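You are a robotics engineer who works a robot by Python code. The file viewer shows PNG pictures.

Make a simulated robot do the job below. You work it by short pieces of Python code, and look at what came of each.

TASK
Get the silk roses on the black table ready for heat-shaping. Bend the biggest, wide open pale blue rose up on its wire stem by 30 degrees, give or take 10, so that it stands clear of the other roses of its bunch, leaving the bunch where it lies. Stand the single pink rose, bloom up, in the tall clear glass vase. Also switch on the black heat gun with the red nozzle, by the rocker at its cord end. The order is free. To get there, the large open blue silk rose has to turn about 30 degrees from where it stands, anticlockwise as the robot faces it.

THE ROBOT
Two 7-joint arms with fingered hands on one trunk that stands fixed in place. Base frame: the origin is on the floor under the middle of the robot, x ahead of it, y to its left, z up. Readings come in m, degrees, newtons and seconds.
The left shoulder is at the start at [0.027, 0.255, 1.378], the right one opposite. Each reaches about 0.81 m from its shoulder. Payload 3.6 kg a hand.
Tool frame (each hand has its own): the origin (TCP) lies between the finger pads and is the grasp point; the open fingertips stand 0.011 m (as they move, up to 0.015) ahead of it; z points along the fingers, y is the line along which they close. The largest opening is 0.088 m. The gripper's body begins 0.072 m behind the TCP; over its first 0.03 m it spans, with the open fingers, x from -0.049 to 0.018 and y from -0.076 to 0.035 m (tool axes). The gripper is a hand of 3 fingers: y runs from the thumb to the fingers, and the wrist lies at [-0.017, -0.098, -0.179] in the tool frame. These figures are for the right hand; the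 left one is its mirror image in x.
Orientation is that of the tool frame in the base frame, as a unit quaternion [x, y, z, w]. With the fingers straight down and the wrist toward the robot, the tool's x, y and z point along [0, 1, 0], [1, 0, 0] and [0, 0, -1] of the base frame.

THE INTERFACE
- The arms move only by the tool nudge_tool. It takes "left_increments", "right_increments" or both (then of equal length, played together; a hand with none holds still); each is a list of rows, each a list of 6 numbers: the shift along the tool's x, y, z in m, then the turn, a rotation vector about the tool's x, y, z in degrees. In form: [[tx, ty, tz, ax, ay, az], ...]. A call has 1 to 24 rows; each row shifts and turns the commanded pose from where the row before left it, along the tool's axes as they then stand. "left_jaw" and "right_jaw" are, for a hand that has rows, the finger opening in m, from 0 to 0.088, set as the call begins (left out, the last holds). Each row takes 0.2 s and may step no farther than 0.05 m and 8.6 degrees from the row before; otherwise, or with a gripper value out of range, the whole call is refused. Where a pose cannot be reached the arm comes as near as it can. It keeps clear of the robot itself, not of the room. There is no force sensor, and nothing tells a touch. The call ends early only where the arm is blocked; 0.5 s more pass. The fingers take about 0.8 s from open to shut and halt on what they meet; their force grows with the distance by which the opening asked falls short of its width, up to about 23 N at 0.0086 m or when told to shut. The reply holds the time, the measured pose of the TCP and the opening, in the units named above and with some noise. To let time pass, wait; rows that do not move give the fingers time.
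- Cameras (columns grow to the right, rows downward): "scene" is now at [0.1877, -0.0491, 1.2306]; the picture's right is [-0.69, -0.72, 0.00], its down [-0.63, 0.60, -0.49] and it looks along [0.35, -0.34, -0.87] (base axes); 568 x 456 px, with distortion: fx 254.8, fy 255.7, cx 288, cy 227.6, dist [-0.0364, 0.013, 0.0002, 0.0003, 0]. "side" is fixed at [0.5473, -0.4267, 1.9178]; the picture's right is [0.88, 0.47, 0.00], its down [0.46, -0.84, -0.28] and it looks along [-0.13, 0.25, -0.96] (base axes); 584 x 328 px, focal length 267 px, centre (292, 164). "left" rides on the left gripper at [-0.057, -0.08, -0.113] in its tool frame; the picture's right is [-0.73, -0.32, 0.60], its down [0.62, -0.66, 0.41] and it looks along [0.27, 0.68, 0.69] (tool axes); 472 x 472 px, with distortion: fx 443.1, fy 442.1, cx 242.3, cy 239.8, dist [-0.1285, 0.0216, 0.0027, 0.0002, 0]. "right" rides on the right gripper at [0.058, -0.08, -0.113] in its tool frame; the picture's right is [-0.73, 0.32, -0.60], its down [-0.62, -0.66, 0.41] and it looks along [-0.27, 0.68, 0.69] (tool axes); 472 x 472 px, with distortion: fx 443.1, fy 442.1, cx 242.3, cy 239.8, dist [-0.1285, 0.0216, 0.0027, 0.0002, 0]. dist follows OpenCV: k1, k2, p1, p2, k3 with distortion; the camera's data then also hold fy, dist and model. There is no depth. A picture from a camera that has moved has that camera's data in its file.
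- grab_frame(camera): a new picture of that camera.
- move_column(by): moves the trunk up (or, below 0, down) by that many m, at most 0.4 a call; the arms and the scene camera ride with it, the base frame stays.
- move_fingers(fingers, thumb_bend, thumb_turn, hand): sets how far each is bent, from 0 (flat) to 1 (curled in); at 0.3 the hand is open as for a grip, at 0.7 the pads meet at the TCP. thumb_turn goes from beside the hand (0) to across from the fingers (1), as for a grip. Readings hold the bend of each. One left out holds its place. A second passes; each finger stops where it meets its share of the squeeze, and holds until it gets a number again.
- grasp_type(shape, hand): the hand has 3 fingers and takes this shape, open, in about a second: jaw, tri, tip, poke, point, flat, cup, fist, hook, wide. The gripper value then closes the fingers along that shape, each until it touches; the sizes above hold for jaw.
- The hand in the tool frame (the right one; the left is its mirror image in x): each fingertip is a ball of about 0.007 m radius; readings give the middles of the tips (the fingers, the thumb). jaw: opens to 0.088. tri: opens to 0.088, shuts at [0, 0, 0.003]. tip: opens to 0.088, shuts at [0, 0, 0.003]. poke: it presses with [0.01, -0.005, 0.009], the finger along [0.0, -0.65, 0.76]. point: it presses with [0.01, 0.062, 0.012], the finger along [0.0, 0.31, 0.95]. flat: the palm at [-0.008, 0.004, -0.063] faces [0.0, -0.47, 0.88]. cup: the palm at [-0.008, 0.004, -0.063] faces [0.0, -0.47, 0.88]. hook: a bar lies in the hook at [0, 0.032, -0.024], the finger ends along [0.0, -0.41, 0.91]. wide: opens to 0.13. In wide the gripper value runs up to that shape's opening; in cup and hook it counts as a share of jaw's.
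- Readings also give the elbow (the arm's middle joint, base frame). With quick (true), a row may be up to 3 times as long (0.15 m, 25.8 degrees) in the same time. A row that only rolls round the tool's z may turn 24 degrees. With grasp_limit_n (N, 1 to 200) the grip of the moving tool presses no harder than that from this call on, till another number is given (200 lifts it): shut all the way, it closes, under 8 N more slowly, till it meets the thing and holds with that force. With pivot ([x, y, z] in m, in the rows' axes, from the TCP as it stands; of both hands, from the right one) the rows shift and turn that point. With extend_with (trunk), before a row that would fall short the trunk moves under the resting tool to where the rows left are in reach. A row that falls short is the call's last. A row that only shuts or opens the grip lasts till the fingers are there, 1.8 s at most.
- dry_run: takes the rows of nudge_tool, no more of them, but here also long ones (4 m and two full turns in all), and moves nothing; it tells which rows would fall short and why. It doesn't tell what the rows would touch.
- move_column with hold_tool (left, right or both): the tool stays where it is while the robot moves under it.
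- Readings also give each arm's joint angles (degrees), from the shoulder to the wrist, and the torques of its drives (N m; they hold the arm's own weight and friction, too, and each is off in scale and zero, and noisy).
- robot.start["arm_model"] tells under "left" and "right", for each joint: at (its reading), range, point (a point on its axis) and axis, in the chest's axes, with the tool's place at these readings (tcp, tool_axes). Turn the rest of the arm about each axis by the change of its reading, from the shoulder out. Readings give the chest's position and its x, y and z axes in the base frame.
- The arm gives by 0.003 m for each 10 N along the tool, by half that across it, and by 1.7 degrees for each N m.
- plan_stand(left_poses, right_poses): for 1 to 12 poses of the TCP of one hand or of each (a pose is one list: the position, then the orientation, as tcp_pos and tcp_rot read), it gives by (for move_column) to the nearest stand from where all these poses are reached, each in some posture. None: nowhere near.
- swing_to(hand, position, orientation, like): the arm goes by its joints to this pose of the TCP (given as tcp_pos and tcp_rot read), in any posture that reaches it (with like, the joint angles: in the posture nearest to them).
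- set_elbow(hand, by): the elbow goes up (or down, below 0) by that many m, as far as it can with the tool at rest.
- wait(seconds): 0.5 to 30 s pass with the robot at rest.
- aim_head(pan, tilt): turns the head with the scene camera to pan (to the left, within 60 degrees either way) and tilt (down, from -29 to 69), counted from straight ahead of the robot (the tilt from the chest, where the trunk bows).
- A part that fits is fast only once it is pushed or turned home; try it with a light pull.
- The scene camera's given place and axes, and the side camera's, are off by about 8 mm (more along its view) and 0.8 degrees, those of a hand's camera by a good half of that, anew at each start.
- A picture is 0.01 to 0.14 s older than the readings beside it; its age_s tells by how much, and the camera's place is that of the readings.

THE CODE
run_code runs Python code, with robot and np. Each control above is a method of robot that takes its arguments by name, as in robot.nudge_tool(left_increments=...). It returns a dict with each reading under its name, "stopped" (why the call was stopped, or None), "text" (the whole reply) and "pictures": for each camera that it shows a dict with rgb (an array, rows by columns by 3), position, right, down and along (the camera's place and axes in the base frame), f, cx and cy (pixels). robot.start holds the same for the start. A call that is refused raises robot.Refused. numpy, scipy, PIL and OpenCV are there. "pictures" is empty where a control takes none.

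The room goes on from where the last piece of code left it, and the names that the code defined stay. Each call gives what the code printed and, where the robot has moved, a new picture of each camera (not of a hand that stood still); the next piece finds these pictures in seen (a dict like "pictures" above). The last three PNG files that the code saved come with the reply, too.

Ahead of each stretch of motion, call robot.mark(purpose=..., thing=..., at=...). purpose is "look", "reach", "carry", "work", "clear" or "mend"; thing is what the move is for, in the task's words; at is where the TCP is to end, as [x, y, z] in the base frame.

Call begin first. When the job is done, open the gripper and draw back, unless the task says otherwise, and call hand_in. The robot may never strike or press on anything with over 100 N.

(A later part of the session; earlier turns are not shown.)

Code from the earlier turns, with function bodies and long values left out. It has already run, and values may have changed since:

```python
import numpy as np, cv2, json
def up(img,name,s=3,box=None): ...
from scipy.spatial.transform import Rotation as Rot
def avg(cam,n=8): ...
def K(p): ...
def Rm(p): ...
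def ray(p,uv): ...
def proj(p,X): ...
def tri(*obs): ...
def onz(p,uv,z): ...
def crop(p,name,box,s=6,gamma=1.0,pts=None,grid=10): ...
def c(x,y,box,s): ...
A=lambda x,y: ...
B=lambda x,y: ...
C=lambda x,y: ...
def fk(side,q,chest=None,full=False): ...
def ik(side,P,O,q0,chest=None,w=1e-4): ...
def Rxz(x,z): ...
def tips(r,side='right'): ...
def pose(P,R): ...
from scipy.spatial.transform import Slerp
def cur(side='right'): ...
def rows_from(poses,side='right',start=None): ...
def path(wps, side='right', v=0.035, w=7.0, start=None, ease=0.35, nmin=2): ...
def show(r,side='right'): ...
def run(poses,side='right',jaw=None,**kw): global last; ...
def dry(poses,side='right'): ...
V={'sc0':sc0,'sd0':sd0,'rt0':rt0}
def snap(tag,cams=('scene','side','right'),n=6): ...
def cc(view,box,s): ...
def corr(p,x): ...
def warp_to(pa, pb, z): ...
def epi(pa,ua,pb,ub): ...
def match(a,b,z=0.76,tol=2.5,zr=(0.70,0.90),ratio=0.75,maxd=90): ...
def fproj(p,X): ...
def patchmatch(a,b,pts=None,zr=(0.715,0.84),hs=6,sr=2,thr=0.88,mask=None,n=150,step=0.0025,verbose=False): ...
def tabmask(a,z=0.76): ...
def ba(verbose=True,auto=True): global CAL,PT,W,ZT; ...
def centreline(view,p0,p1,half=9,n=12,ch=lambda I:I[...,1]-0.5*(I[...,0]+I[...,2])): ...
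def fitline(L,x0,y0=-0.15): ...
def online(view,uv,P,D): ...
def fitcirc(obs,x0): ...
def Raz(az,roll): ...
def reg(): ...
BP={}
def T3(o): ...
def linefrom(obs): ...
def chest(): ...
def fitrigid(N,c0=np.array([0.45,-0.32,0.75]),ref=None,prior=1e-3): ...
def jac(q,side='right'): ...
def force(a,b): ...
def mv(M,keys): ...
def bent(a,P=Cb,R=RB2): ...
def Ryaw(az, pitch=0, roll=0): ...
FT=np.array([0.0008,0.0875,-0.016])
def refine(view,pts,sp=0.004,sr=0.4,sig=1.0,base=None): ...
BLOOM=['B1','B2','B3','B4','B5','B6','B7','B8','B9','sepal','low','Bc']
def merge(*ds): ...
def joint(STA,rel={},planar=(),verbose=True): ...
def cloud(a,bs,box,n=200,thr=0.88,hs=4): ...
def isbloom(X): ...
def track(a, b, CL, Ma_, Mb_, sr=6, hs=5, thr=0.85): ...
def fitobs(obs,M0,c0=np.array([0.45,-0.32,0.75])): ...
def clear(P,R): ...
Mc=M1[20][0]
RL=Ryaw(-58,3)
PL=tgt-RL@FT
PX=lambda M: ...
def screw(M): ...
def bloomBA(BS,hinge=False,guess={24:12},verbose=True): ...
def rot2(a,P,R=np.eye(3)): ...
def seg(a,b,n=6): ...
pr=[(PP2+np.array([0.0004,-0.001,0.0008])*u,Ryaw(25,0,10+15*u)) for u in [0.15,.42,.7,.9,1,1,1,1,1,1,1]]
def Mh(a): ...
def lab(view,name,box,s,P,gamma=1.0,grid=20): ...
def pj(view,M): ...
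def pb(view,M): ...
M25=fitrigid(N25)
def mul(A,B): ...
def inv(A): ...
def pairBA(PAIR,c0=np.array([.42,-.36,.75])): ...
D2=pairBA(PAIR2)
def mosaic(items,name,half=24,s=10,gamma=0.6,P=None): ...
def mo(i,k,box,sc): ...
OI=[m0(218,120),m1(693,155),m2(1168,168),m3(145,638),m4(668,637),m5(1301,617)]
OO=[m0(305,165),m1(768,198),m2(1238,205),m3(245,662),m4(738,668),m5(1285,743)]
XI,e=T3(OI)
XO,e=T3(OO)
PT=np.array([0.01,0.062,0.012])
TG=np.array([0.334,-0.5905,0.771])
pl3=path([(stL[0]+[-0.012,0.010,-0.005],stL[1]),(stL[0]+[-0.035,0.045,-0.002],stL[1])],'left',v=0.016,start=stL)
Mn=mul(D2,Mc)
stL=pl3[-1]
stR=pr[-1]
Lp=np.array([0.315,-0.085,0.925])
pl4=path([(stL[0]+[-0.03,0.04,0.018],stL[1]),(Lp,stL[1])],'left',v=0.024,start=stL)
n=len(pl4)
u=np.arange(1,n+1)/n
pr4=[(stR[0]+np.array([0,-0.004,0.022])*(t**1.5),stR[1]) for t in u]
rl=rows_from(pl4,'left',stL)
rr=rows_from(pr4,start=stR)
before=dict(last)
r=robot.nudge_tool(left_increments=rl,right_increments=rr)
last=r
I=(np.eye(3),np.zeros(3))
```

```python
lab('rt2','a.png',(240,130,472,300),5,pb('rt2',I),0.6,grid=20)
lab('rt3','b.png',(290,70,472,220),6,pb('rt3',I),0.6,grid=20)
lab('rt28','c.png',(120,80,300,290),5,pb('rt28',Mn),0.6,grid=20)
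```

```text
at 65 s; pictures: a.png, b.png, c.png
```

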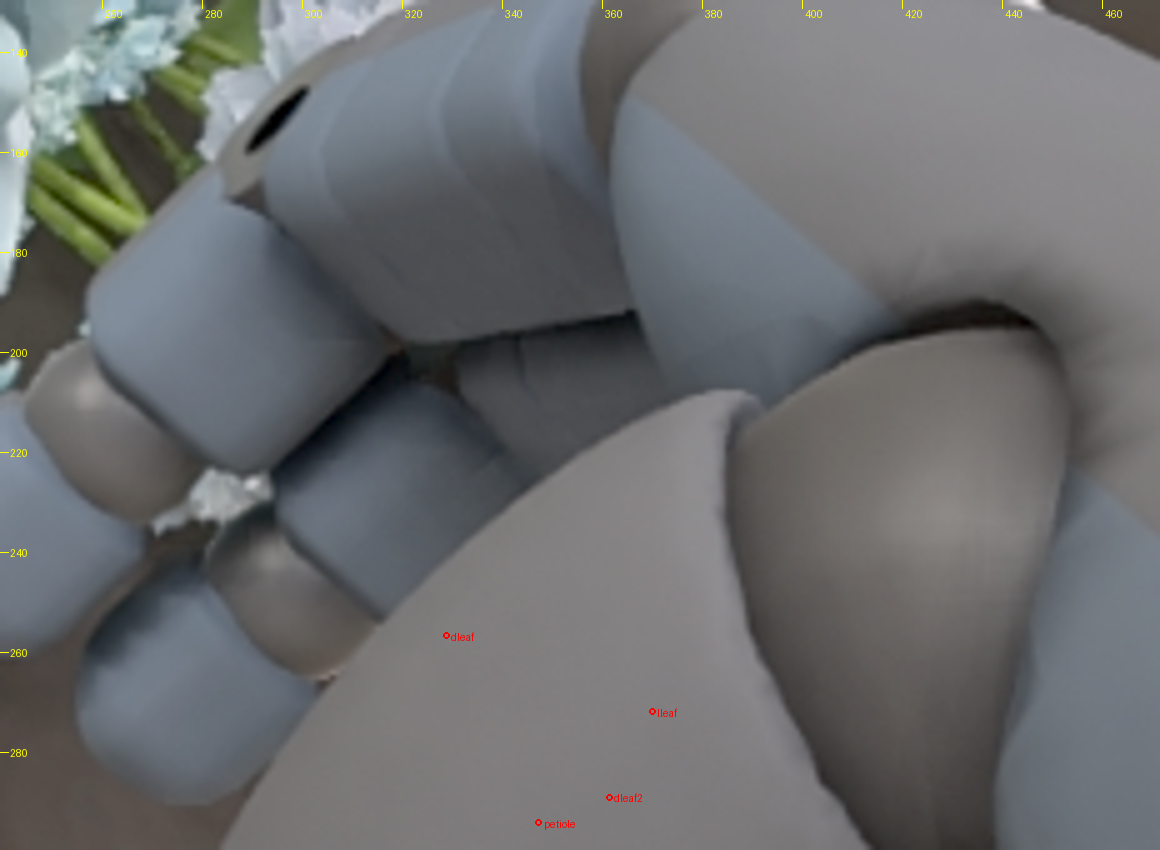

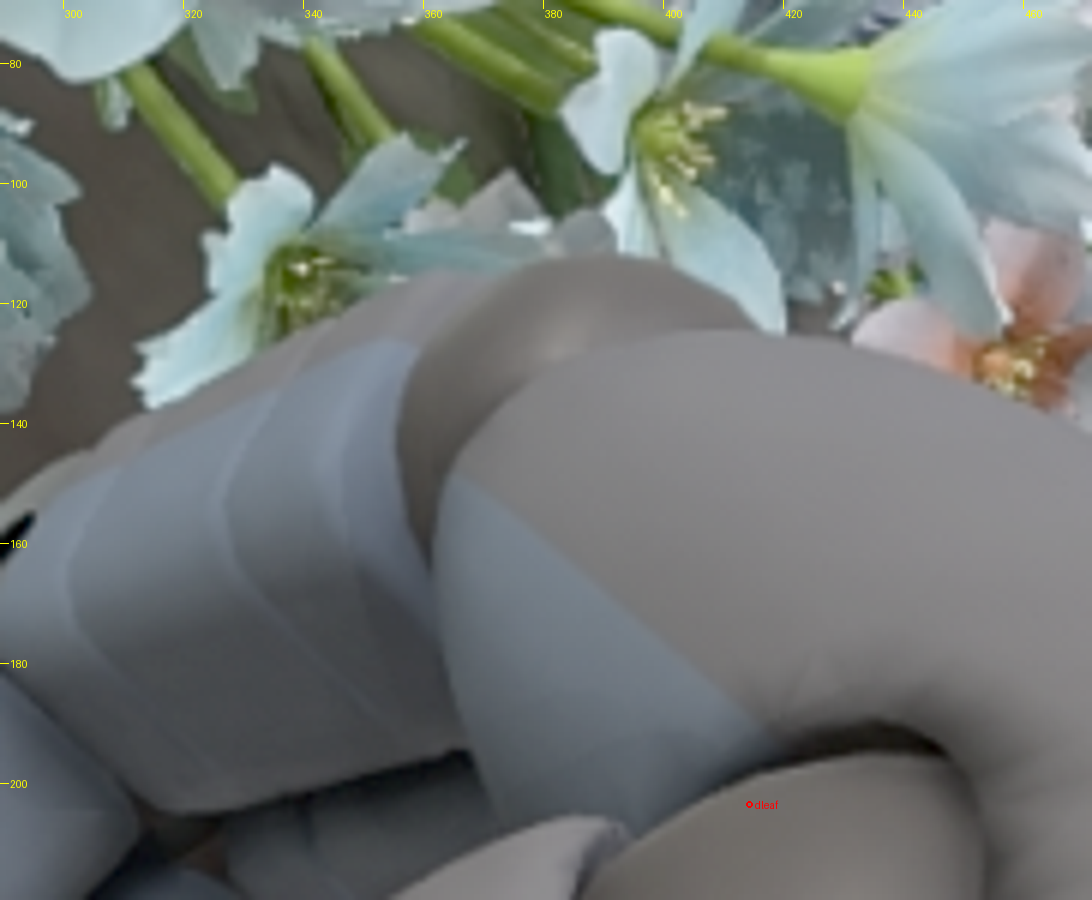

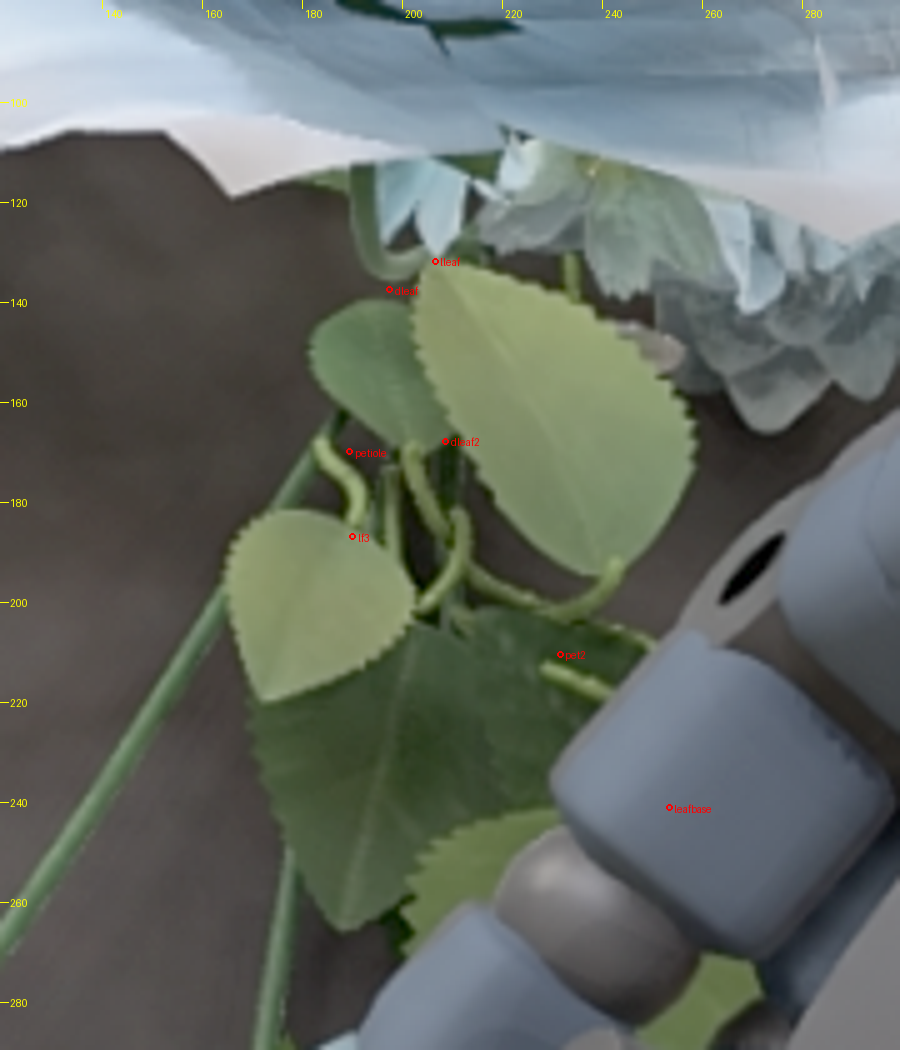

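```python
crop(V['lf28'],'a.png',(0,0,330,472),2.4,0.7,grid=50)
crop(V['sc28'],'b.png',(100,0,440,260),3.4,0.8,grid=20)
crop(V['sd28'],'c.png',(250,130,340,225),10,0.8,grid=10)
l7=lambda u,v:('lf27',np.array([u,v],float))
cal=T3([('rt28',np.array([52.,329.])),('sc28',np.array([351.5,80.3])),('lf27',np.array([252.,201.])),('lf28',np.array([216.,168.]))]);print('calyx',cal)
for k in ['r2tip','r2b','r2c']: print(k,Mn[0]@BP[k]+Mn[1],BP[k])
print(inv(Mn)[0]@cal[0]+inv(Mn)[1])
print(PL,RL,FT)
```

```text
calyx (array([ 0.3861, -0.3388,  0.7475]), [11.1, 3.7, 1.4, 1.4])
r2tip [ 0.359  -0.2983  0.7448] [ 0.3356 -0.3195  0.7325]
r2b [ 0.3442 -0.3757  0.7555] [ 0.3325 -0.3955  0.7557]
r2c [ 0.3331 -0.3509  0.7484] [ 0.318  -0.3743  0.7445]
[ 0.3685 -0.3542  0.7421]
[ 0.3575 -0.218   0.7119] [[ 0.848   0.5292  0.0277]
 [ 0.5299 -0.8469 -0.0444]
 [ 0.      0.0523 -0.9986]] [ 0.0008  0.0875 -0.016 ]
at 65 s; pictures: a.png, b.png, c.png
```

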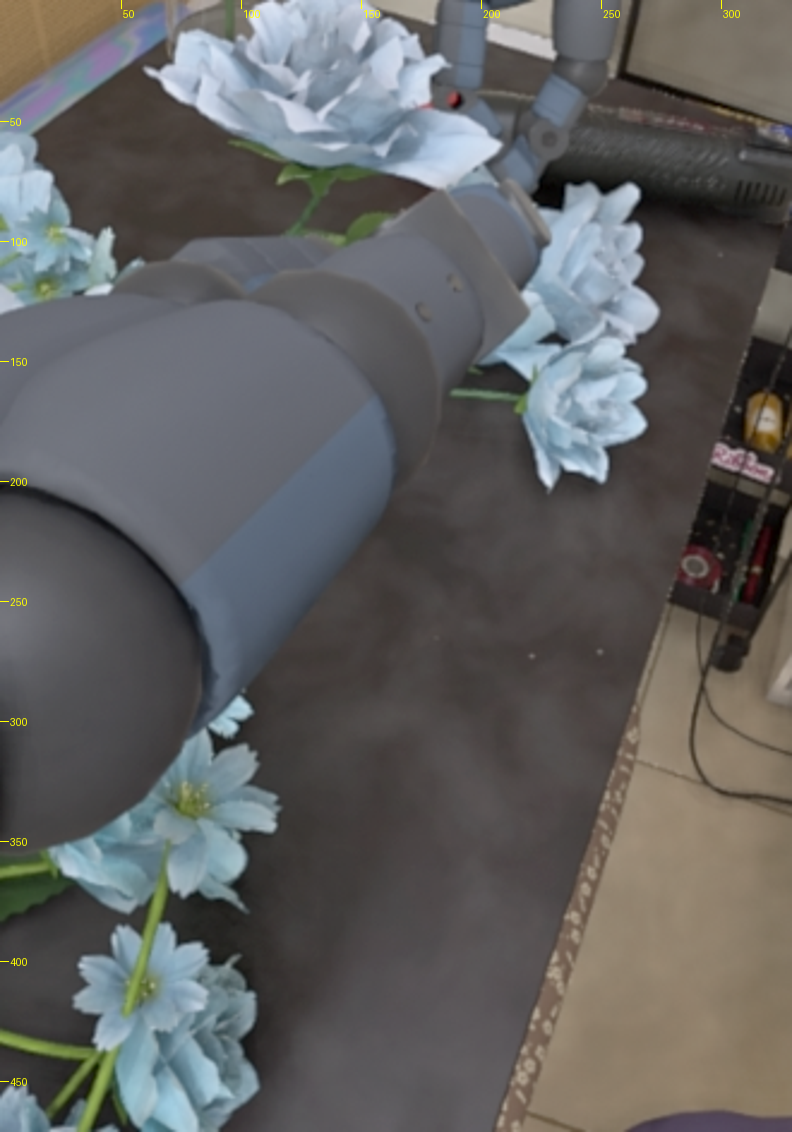

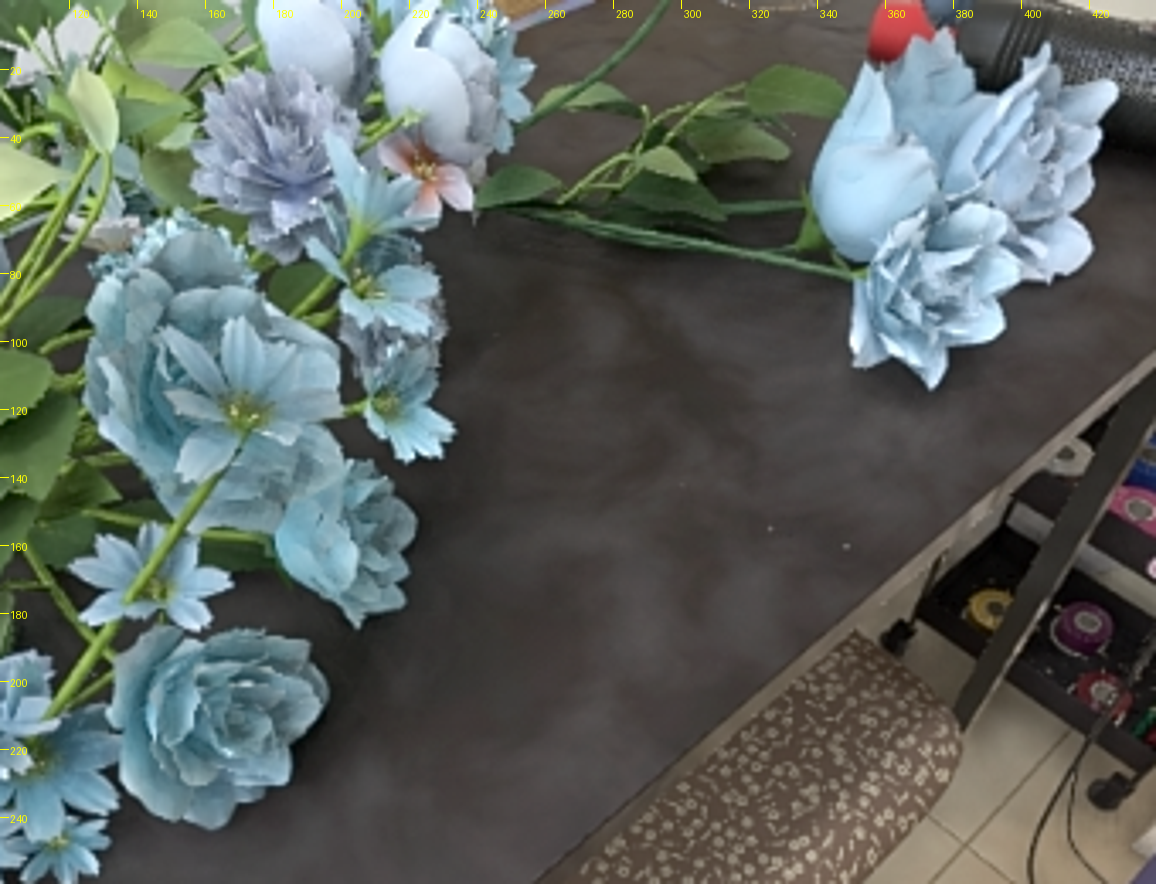

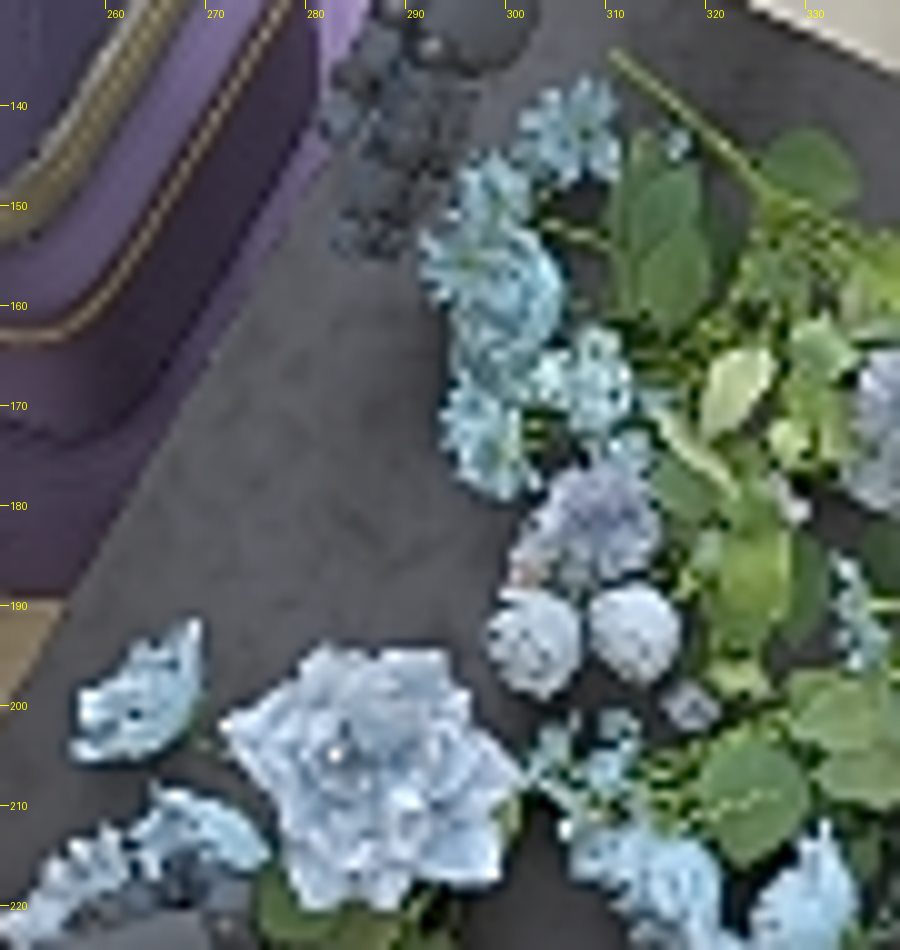

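```python
stR=pr4[-1]; stL=pl4[-1]
RG=Ryaw(8,-13,4); PG=TG-RG@PT
pr5=path([(np.array([0.392,-0.462,0.846]),Ryaw(22,-2,22)),(np.array([0.33,-0.555,0.858]),Ryaw(13,-9,11)),(PG+[0,0,0.045],RG)],'right',v=0.04,start=stR)
rr=rows_from(pr5,start=stR); print(len(rr),robot.dry_run(right_increments=rr)['text'][:300])
robot.mark(purpose='reach',thing='rocker of the black heat gun',at=[float(x) for x in pr5[-1][0]])
r=robot.nudge_tool(right_increments=rr); last=r
print(r['stopped'],r['right_tcp_pos'],pr5[-1][0],r['right_elbow'],r['right_joint angles'])
if not r['stopped']:
    r=robot.grasp_type(shape='point',hand='right'); last=r; print(r['right_bend'],r['right_fingertips'],tips(r,'right'))
snap(29,('scene','side','right')); reg()
lab('rt29','a.png',(0,0,472,472),2,{'I':proj(W['rt29'],XI)[0],'O':proj(W['rt29'],XO)[0]},0.7,grid=50)
crop(V['sd29'],'b.png',(150,170,335,300),6,0.8,grid=10)
```

```text
7 every row is in reach
right fingertips at the last pose, as now bent (base frame): [[0.278, -0.599, 0.841], [0.28, -0.619, 0.839], [0.276, -0.609, 0.842]]
None [0.2788, -0.6102, 0.8424] [ 0.2782 -0.6093  0.8409] [0.0279, -0.5404, 1.2229] [40.3, 120.3, -74.0, 103.4, 140.9, -31.4, -49.7]
[0.59, 0.96, 0.58] [[0.0101, 0.0164, 0.0071], [-0.0097, 0.0163, 0.0068], [0.0202, 0.0236, -0.0207]] [[ 0.2921 -0.5976  0.8319]
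 [ 0.2945 -0.6172  0.831 ]
 [ 0.3042 -0.5875  0.8579]]
at 69 s; pictures: scene, right, side, a.png, b.png
```

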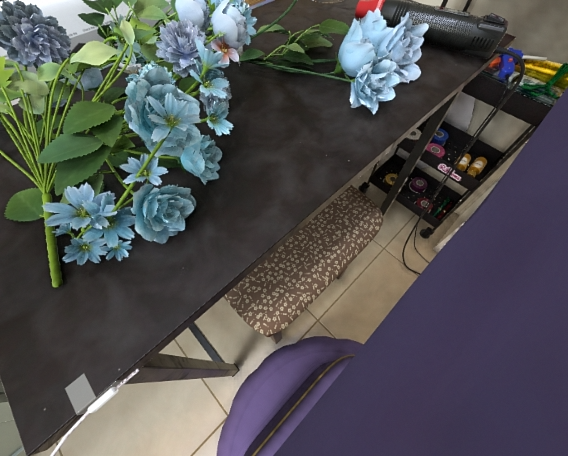

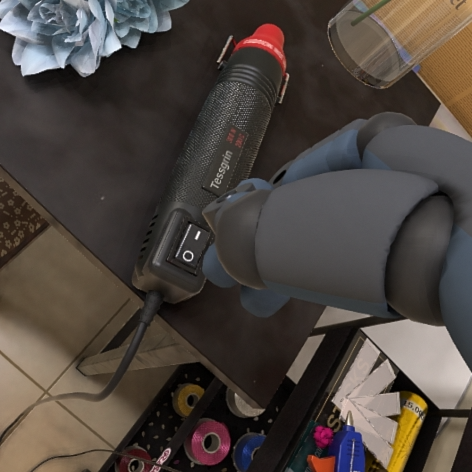

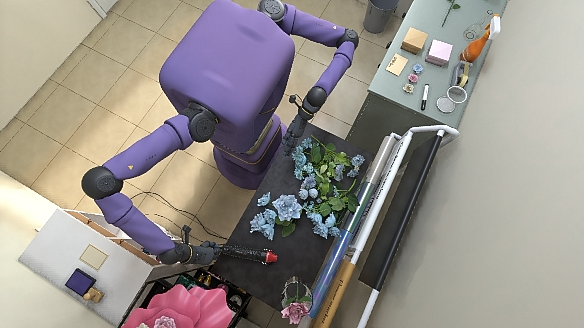

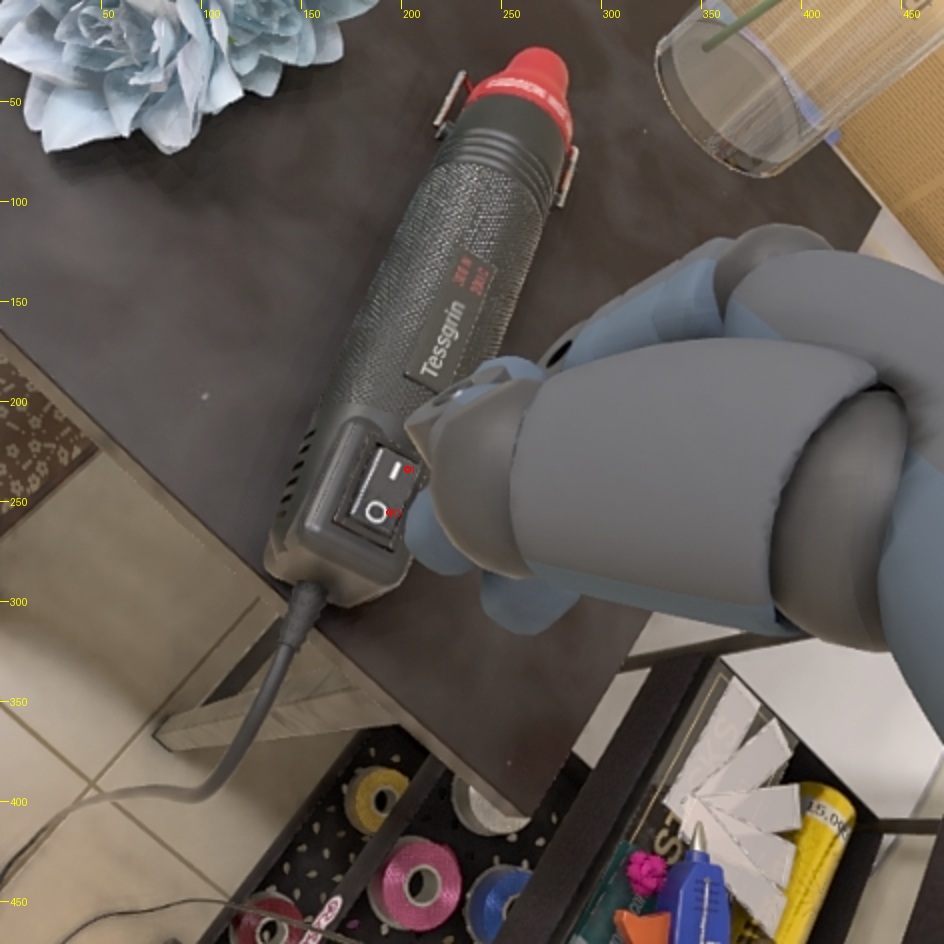

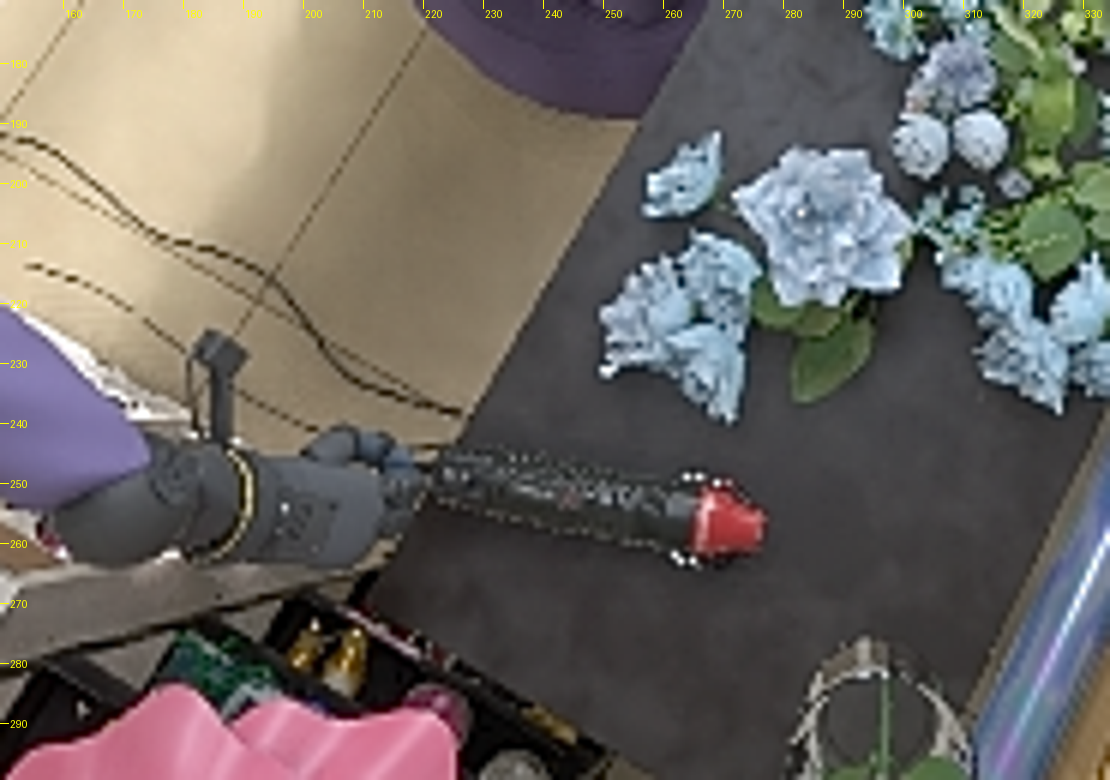

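```python
print(r['text'][:1200])
g=robot.grab_frame(camera='right'); print(g['text'][:1200]); print(g.keys())
```

```text
time_s: 68.6
left_tcp_pos: [0.3149, -0.0858, 0.9236]
left_tcp_rot: [0.866, 0.298, -0.399, 0.035]
left_width: 0.0
left_shape: flat
left_bend: [0.0, 0.32, 0.0]
left_fingertips: [[-0.0105, 0.0891, -0.0183], [0.0102, 0.0891, -0.0173], [-0.0345, 0.0476, -0.0399]]
left_joint angles: [86.6, 22.5, -86.2, 117.6, 90.5, -46.2, 53.2]
left_joint torques: [11.93, 0.05, 6.84, 0.61, 0.16, 0.71, 0.0]
left_elbow: [0.3783, 0.3488, 1.0349]
right_tcp_pos: [0.2792, -0.6101, 0.8419]
right_tcp_rot: [0.653, 0.748, -0.065, -0.1]
right_width: 0.0825
right_shape: point
right_bend: [0.59, 0.96, 0.58]
right_fingertips: [[0.0101, 0.0164, 0.0071], [-0.0097, 0.0163, 0.0068], [0.0202, 0.0236, -0.0207]]
right_joint angles: [40.1, 120.2, -73.9, 103.3, 140.9, -31.4, -49.6]
right_joint torques: [1.25, 10.64, 4.25, -1.85, 0.1, 0.07, -0.03]
right_elbow: [0.0285, -0.5386, 1.224]
trunk travel left (down, up): [-0.25, 0.508]
chest position: [0.0714, -0.0014, 1.1068]
chest axes: [[0.9841, 0.0002, -0.1775], [0.0, 1.0, 0.0014], [0.1775, -0.0014, 0.9841]]
head pan, tilt: [-43.7, 60.6]
taken
dict_keys(['stopped', 'text', 'taken', 'pictures'])
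at 69 s; pictures: none, as the robot has not moved
```

```python
r=robot.wait(seconds=1.0); last=r; print(r['right_shape'],r['right_bend'],r['right_fingertips'],r['right_width'],r['time_s'])
snap(30,('right',)); reg()
crop(V['rt30'],'a.png',(150,100,472,360),3.5,0.7,grid=50)
```

```text
point [0.63, 0.93, 0.59] [[0.0097, 0.0133, 0.0063], [-0.0104, 0.0131, 0.0064], [0.0198, 0.0227, -0.02]] 0.0825 69.6
at 70 s; pictures: scene, side, a.png
```

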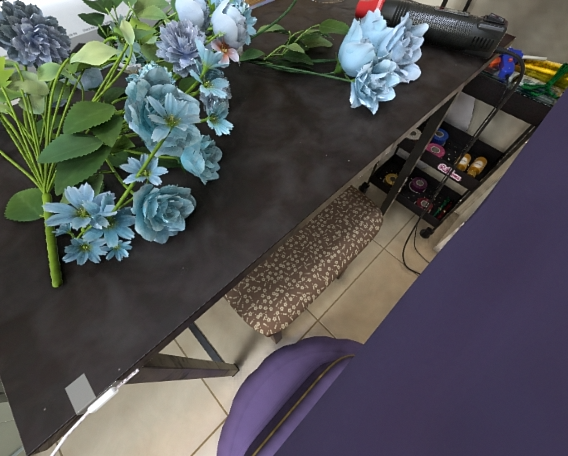

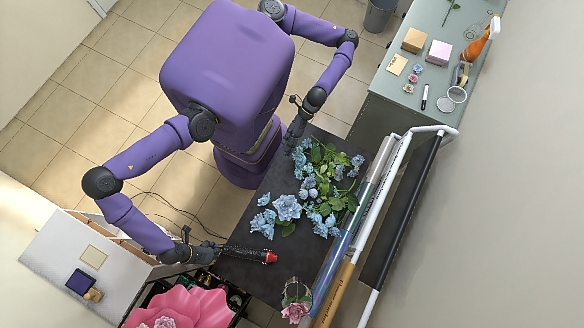

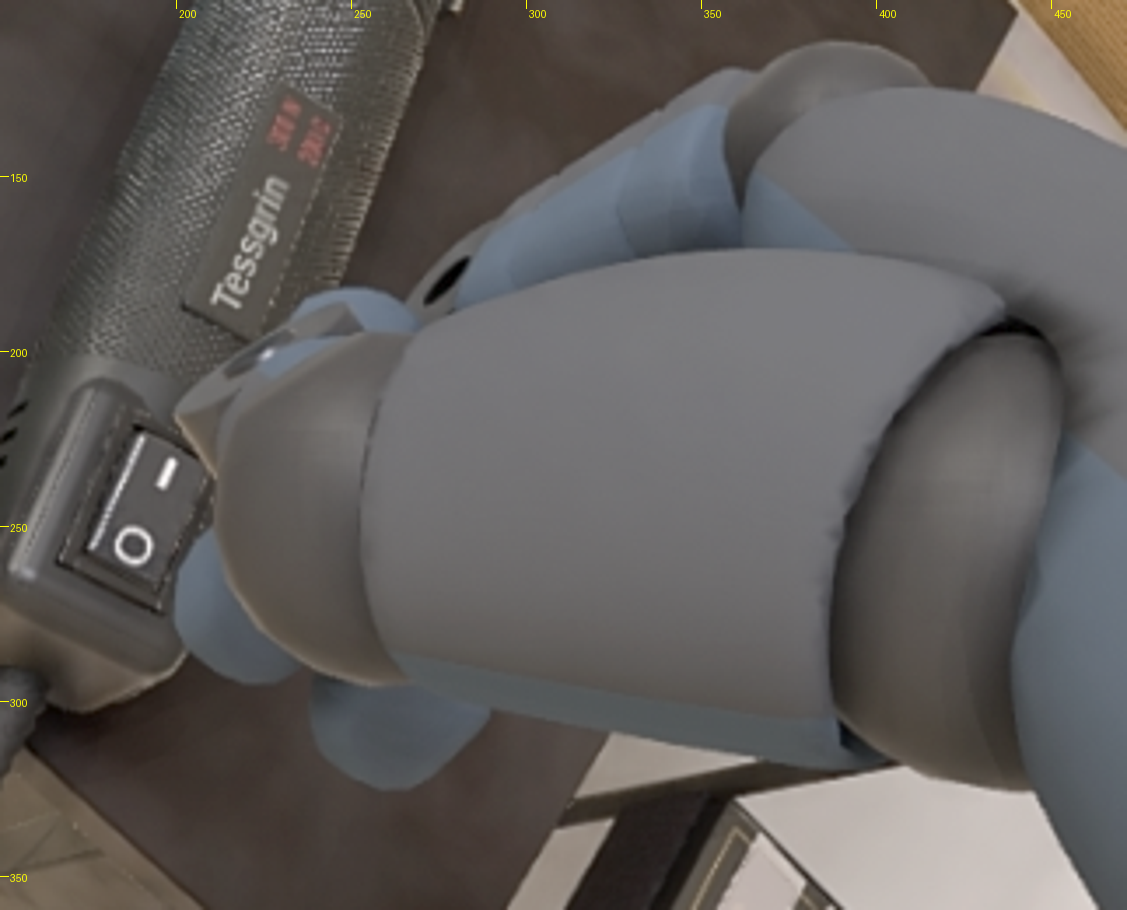

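```python
robot.mark(purpose='mend',thing='rocker of the black heat gun',at=[float(x) for x in pr5[-1][0]])
r=robot.grasp_type(shape='jaw',hand='right'); last=r; print(r['right_shape'],r['right_bend'],r['right_fingertips'],r['right_width'],tips(r,'right'))
snap(31,('right','scene','side')); reg()
crop(V['rt31'],'a.png',(130,150,330,330),5,0.7,grid=10)
```

```text
jaw [0.33, 0.33, 0.94] [[0.0103, 0.0483, 0.0031], [-0.0107, 0.0477, 0.004], [0.0034, -0.0446, 0.0035]] 0.0834 [[ 0.3237 -0.5931  0.8286]
 [ 0.3256 -0.6139  0.8265]
 [ 0.235  -0.6128  0.8489]]
at 70 s; pictures: scene, side, a.png
```

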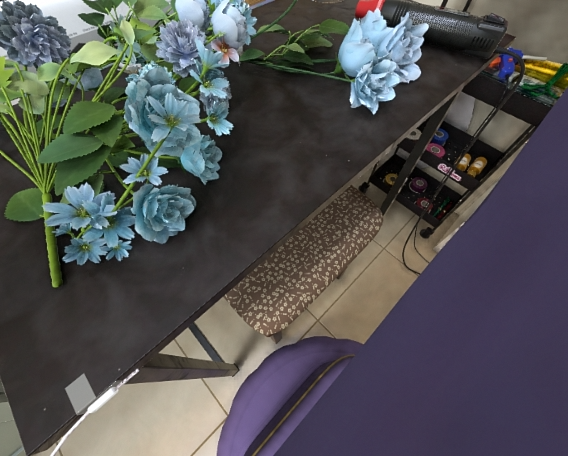

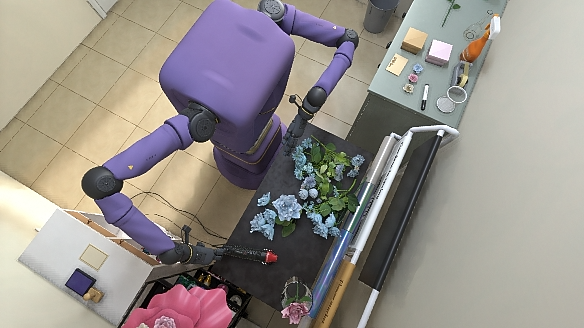

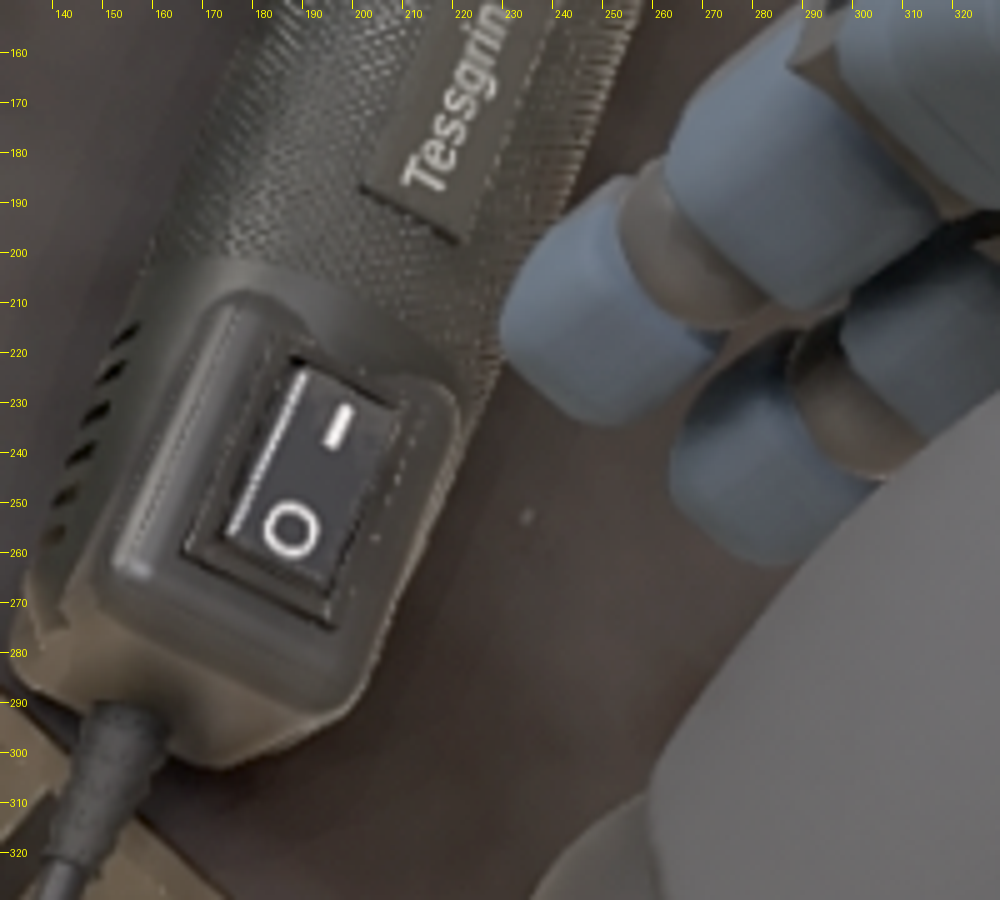

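```python
stL=pl4[-1]; fd=stL[1]@np.array([0,0.88,0.47]); ax=np.cross([0,0,1.],fd); ax/=np.linalg.norm(ax)
RM=Rot.from_rotvec(ax*np.radians(14)).as_matrix()@stL[1]; print(fd,RM@np.array([0,0.88,0.47]),RM[:,0])
FU=np.array([-0.0105,0.089,-0.018]); FLo=np.array([0.010,0.089,-0.018]); TH=np.array([-0.0345,0.0476,-0.04])
def LP(tip,R=RM): return (np.array(tip)-R@FU,R)
A0=[0.392,-0.300,0.752]; A1=[0.362,-0.329,0.750]
Rmid=Slerp([0,1],Rot.from_matrix([stL[1],RM]))(0.8).as_matrix()
pm1=path([LP([0.388,-0.262,0.805],Rmid),LP(A0)],'left',v=0.04,start=stL,ease=0.6)
pm2=path([LP(A1)],'left',v=0.010,start=pm1[-1])
for P,R in [pm1[-1],pm2[-1]]:
    print('up',P+R@FU,'low',P+R@FLo,'thumb',P+R@TH,'cam',P+R@np.array([-0.057,-0.08,-0.113]),'edge',P+R@np.array([0.047,0.0,-0.08]),'wrist',P+R@np.array([0.017,-0.098,-0.179]))
print(len(pm1),len(pm2),robot.dry_run(left_increments=rows_from(pm1+pm2,'left',stL))['text'][:400])
OI2=OI+[('rt31',np.array([197.3,234.8]))]*3; OO2=OO+[('rt31',np.array([187.9,255.3]))]*3
print(T3(OI2),T3(OO2),onz(W['rt31'],OI2[-1][1],0.771),onz(W['rt31'],OO2[-1][1],0.768))
print([proj(W['rt31'],t)[0] for t in tips(last,'right')])
```

```text
[ 0.1686 -0.8611 -0.4748] [ 0.1415 -0.7228 -0.6729] [ 0.4684  0.6494 -0.599 ]
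up [ 0.392 -0.3    0.752] low [ 0.4016 -0.2867  0.7397] thumb [ 0.374  -0.2816  0.798 ] cam [ 0.3464 -0.1907  0.9124] edge [ 0.4148 -0.1876  0.7957] wrist [ 0.4177 -0.1201  0.9212]
up [ 0.362 -0.329  0.75 ] low [ 0.3716 -0.3157  0.7377] thumb [ 0.344  -0.3106  0.796 ] cam [ 0.3164 -0.2197  0.9104] edge [ 0.3848 -0.2166  0.7937] wrist [ 0.3877 -0.1491  0.9192]
6 5 every row is in reach
left fingertips at the last pose, as now bent (base frame): [[0.36, -0.328, 0.748], [0.37, -0.315, 0.736], [0.343, -0.31, 0.794]]
(array([ 0.3317, -0.5895,  0.7711]), [1.3, 0.7, 0.2, 3.4, 0.6, 0.7, 3.4, 3.4, 3.4]) (array([ 0.3201, -0.5933,  0.7687]), [1.1, 0.5, 0.3, 2.4, 1.5, 0.8, 3.2, 3.2, 3.2]) [ 0.3298 -0.5889  0.771 ] [ 0.3187 -0.5927  0.768 ]
[array([249.2516, 210.6594]), array([282.819 , 243.5732]), array([169.0071, 427.3825])]
at 70 s; pictures: scene, side
```

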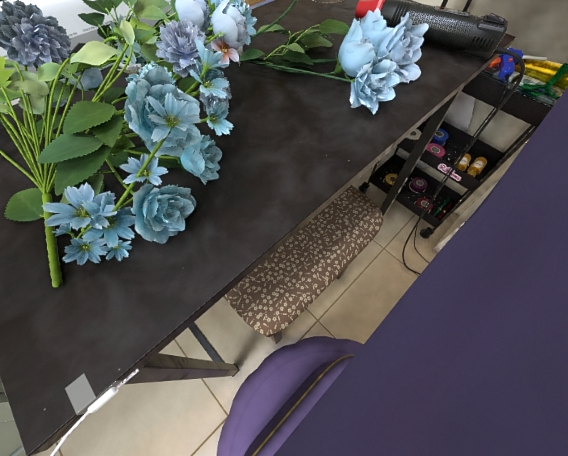

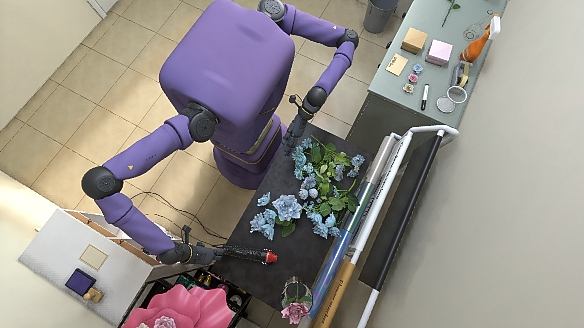

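```python
q=cc('sc28',(100,0,440,260),3.4); q11=cc('sc11',(190,70,410,200),5)
for nm,o in [('A',[q(385,403),q11(195,595)]),('Atip',[q(455,430),q11(260,610)]),('B',[q(365,285),q11(178,487)]),('Btip',[q(440,283),q11(245,478)]),('pink',[q(425,170),q11(228,327)])]:
    X,e=T3(o); print(nm,X,e,proj(W['sd28'],X)[0])
```

```text
A [ 0.4271 -0.1553  0.7683] [0.4, 0.3] [297.198  170.4782]
Atip [ 0.4192 -0.1715  0.7541] [0.2, 0.1] [293.9012 173.524 ]
B [ 0.4435 -0.1674  0.7922] [0.6, 0.4] [299.3191 173.1825]
Btip [ 0.4357 -0.1861  0.7883] [0.4, 0.3] [295.698  176.2363]
pink [ 0.49   -0.2216  0.7889] [0.0, 0.0] [302.9313 189.1482]
at 70 s; pictures: none, as the robot has not moved
```

```python
RM=Rot.from_euler('z',10,degrees=True).as_matrix()@Rot.from_rotvec(ax*np.radians(28)).as_matrix()@stL[1]; print(RM@np.array([0,0.88,0.47]),RM[:,0])
Rmid=Slerp([0,1],Rot.from_matrix([stL[1],RM]))(0.85).as_matrix()
A0=[0.391,-0.301,0.750]; A1=[0.362,-0.329,0.748]
pm1=path([LP([0.378,-0.272,0.80],Rmid),LP(A0,RM)],'left',v=0.04,start=stL,ease=0.6)
pm2=path([LP(A1,RM)],'left',v=0.010,start=pm1[-1])
box=np.array([[x,y,z] for x in(-0.021,0.013,0.047) for y,z in [(-0.045,-0.11),(0,-0.11),(0.02,-0.11),(0.035,-0.075),(0,-0.06),(-0.045,-0.075),(-0.07,-0.15),(-0.03,-0.15)]]+[[x,y,z] for x in(-0.02,0.02) for y,z in [(0.05,-0.055),(0.07,-0.04),(0.095,-0.022)]])
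obs={'Atip':[0.419,-0.1715,0.754],'B':[0.4435,-0.167,0.792],'Btip':[0.436,-0.186,0.788],'C':[0.44,-0.16,0.82],'big':[0.39,-0.10,0.81],'B5':[0.435,-0.296,0.871],'low':[0.422,-0.318,0.851],'left':[0.47,-0.27,0.87]}
for k,o in obs.items(): print(k,min(np.linalg.norm(P+box@R.T-o,axis=1).min() for P,R in pm1+pm2).round(3),end='; ')
for P,R in [pm1[-1],pm2[-1]]:
    print('\nup',P+R@FU,'low',P+R@FLo,'thumb',P+R@TH,'cam',P+R@np.array([-0.057,-0.08,-0.113]),'wrist',P+R@np.array([0.017,-0.098,-0.179]))
print(len(pm1),len(pm2),robot.dry_run(left_increments=rows_from(pm1+pm2,'left',stL))['text'][:400])
```

```text
[ 0.1985 -0.5149 -0.8311] [ 0.3022  0.841  -0.4488]
Atip 0.062; B 0.054; Btip 0.038; C 0.045; big 0.077; B5 0.041; low 0.046; left 0.059; 
up [ 0.391 -0.301  0.75 ] low [ 0.3972 -0.2838  0.7408] thumb [ 0.3743 -0.297   0.7998] cam [ 0.3423 -0.2407  0.9337] wrist [ 0.4017 -0.1624  0.9557]

up [ 0.362 -0.329  0.748] low [ 0.3682 -0.3118  0.7388] thumb [ 0.3453 -0.325   0.7978] cam [ 0.3133 -0.2687  0.9317] wrist [ 0.3727 -0.1904  0.9537]
6 5 left hand would fall short: row 10, 11 (row 10: joint 2 at its end (1 is at the shoulder); short by 0.005 m and 0.0 degrees; no clear posture reaches the last pose from here; it does with the tool turned by [-5.0, -13.0, 7.0] degrees about the base axes; with extend_with the robot looks for a place from which the rows are in reach)
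left fingertips at the last pose, as now bent (base frame): [[0.36
at 70 s; pictures: scene, side
```

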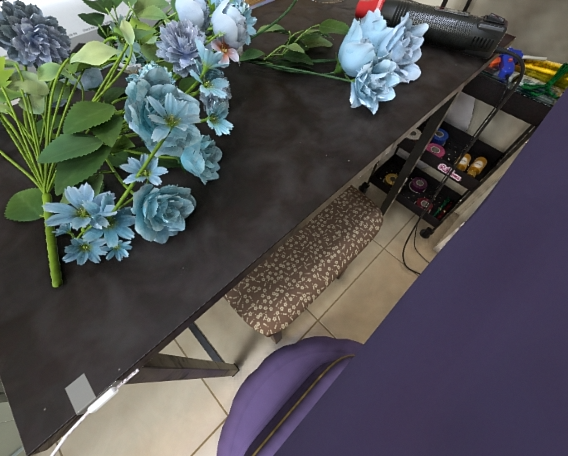

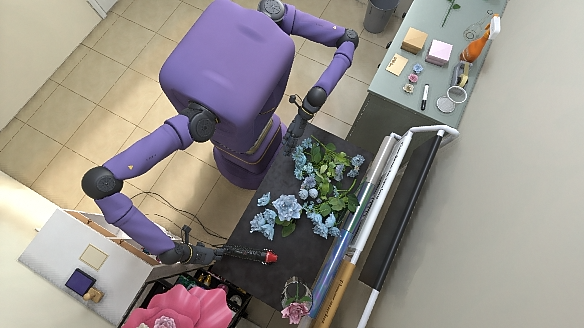

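```python
def RMf(st,yaw): return Rot.from_euler('z',yaw,degrees=True).as_matrix()@Rot.from_rotvec(ax*np.radians(st)).as_matrix()@stL[1]
RM=RMf(25,10); RM2=RMf(15,10)
Rmid=Slerp([0,1],Rot.from_matrix([stL[1],RM]))(0.85).as_matrix()
pm1=path([LP([0.378,-0.272,0.80],Rmid),LP(A0,RM)],'left',v=0.04,start=stL,ease=0.6)
sl=Slerp([0,1],Rot.from_matrix([RM,RM2]))
pm2=[LP(np.array(A0)+t*(np.array(A1)-A0),sl(t).as_matrix()) for t in (0.15,0.36,0.58,0.78,0.92,1.0)]
for k,o in obs.items(): print(k,min(np.linalg.norm(P+box@R.T-o,axis=1).min() for P,R in pm1+pm2).round(3),end='; ')
print(len(pm1),len(pm2),robot.dry_run(left_increments=rows_from(pm1+pm2+[LP(np.array(A1)+[-0.008,-0.008,0],RM2)],'left',stL))['text'][:400])
```

```text
Atip 0.058; B 0.049; Btip 0.036; C 0.041; big 0.074; B5 0.047; low 0.06; left 0.062; 6 6 every row is in reach
left fingertips at the last pose, as now bent (base frame): [[0.352, -0.336, 0.746], [0.359, -0.322, 0.735], [0.332, -0.322, 0.793]]
at 70 s; pictures: scene, side
```

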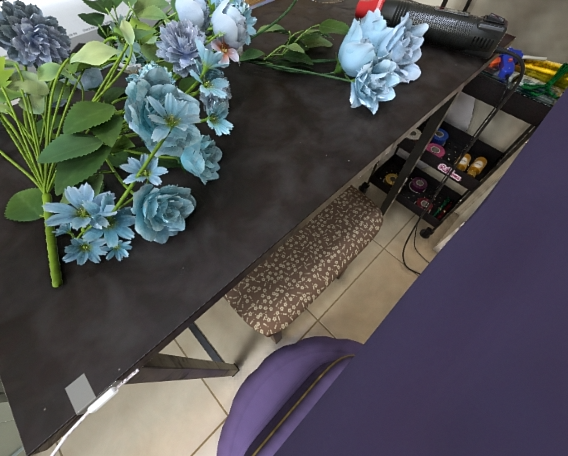

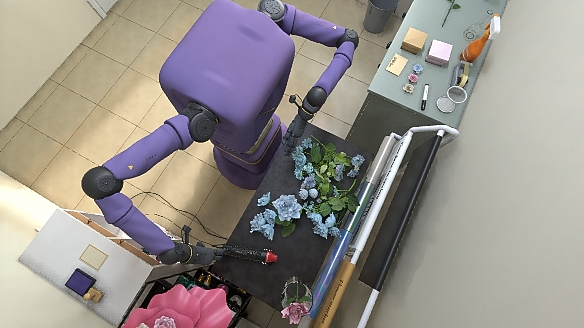

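```python
rl=rows_from(pm1+pm2,'left',stL)
robot.mark(purpose='mend',thing='bunch of pale blue roses',at=[float(x) for x in pm2[-1][0]])
r=robot.nudge_tool(left_increments=rl); last=r
print(r['stopped'],r['left_tcp_pos'],pm2[-1][0],tips(r,'left'),r['left_joint angles'])
snap(32,('scene','side','left','right')); reg()
lab('sd32','a.png',(235,175,335,250),10,pb('sd32',I),0.8,grid=10)
lab('sc32','b.png',(220,0,460,140),4.5,pb('sc32',I),0.8)
lab('lf32','c.png',(0,0,472,472),2,pb('lf32',I),0.8,grid=50)
```

```text
None [0.2937, -0.2691, 0.7655] [ 0.2952 -0.2691  0.7654] [[ 0.3607 -0.3291  0.7482]
 [ 0.3672 -0.3142  0.7354]
 [ 0.3397 -0.315   0.7943]] [69.3, -16.4, -94.0, 73.3, 69.6, -50.9, 64.7]
at 73 s; pictures: scene, left, side, a.png, b.png, c.png
```

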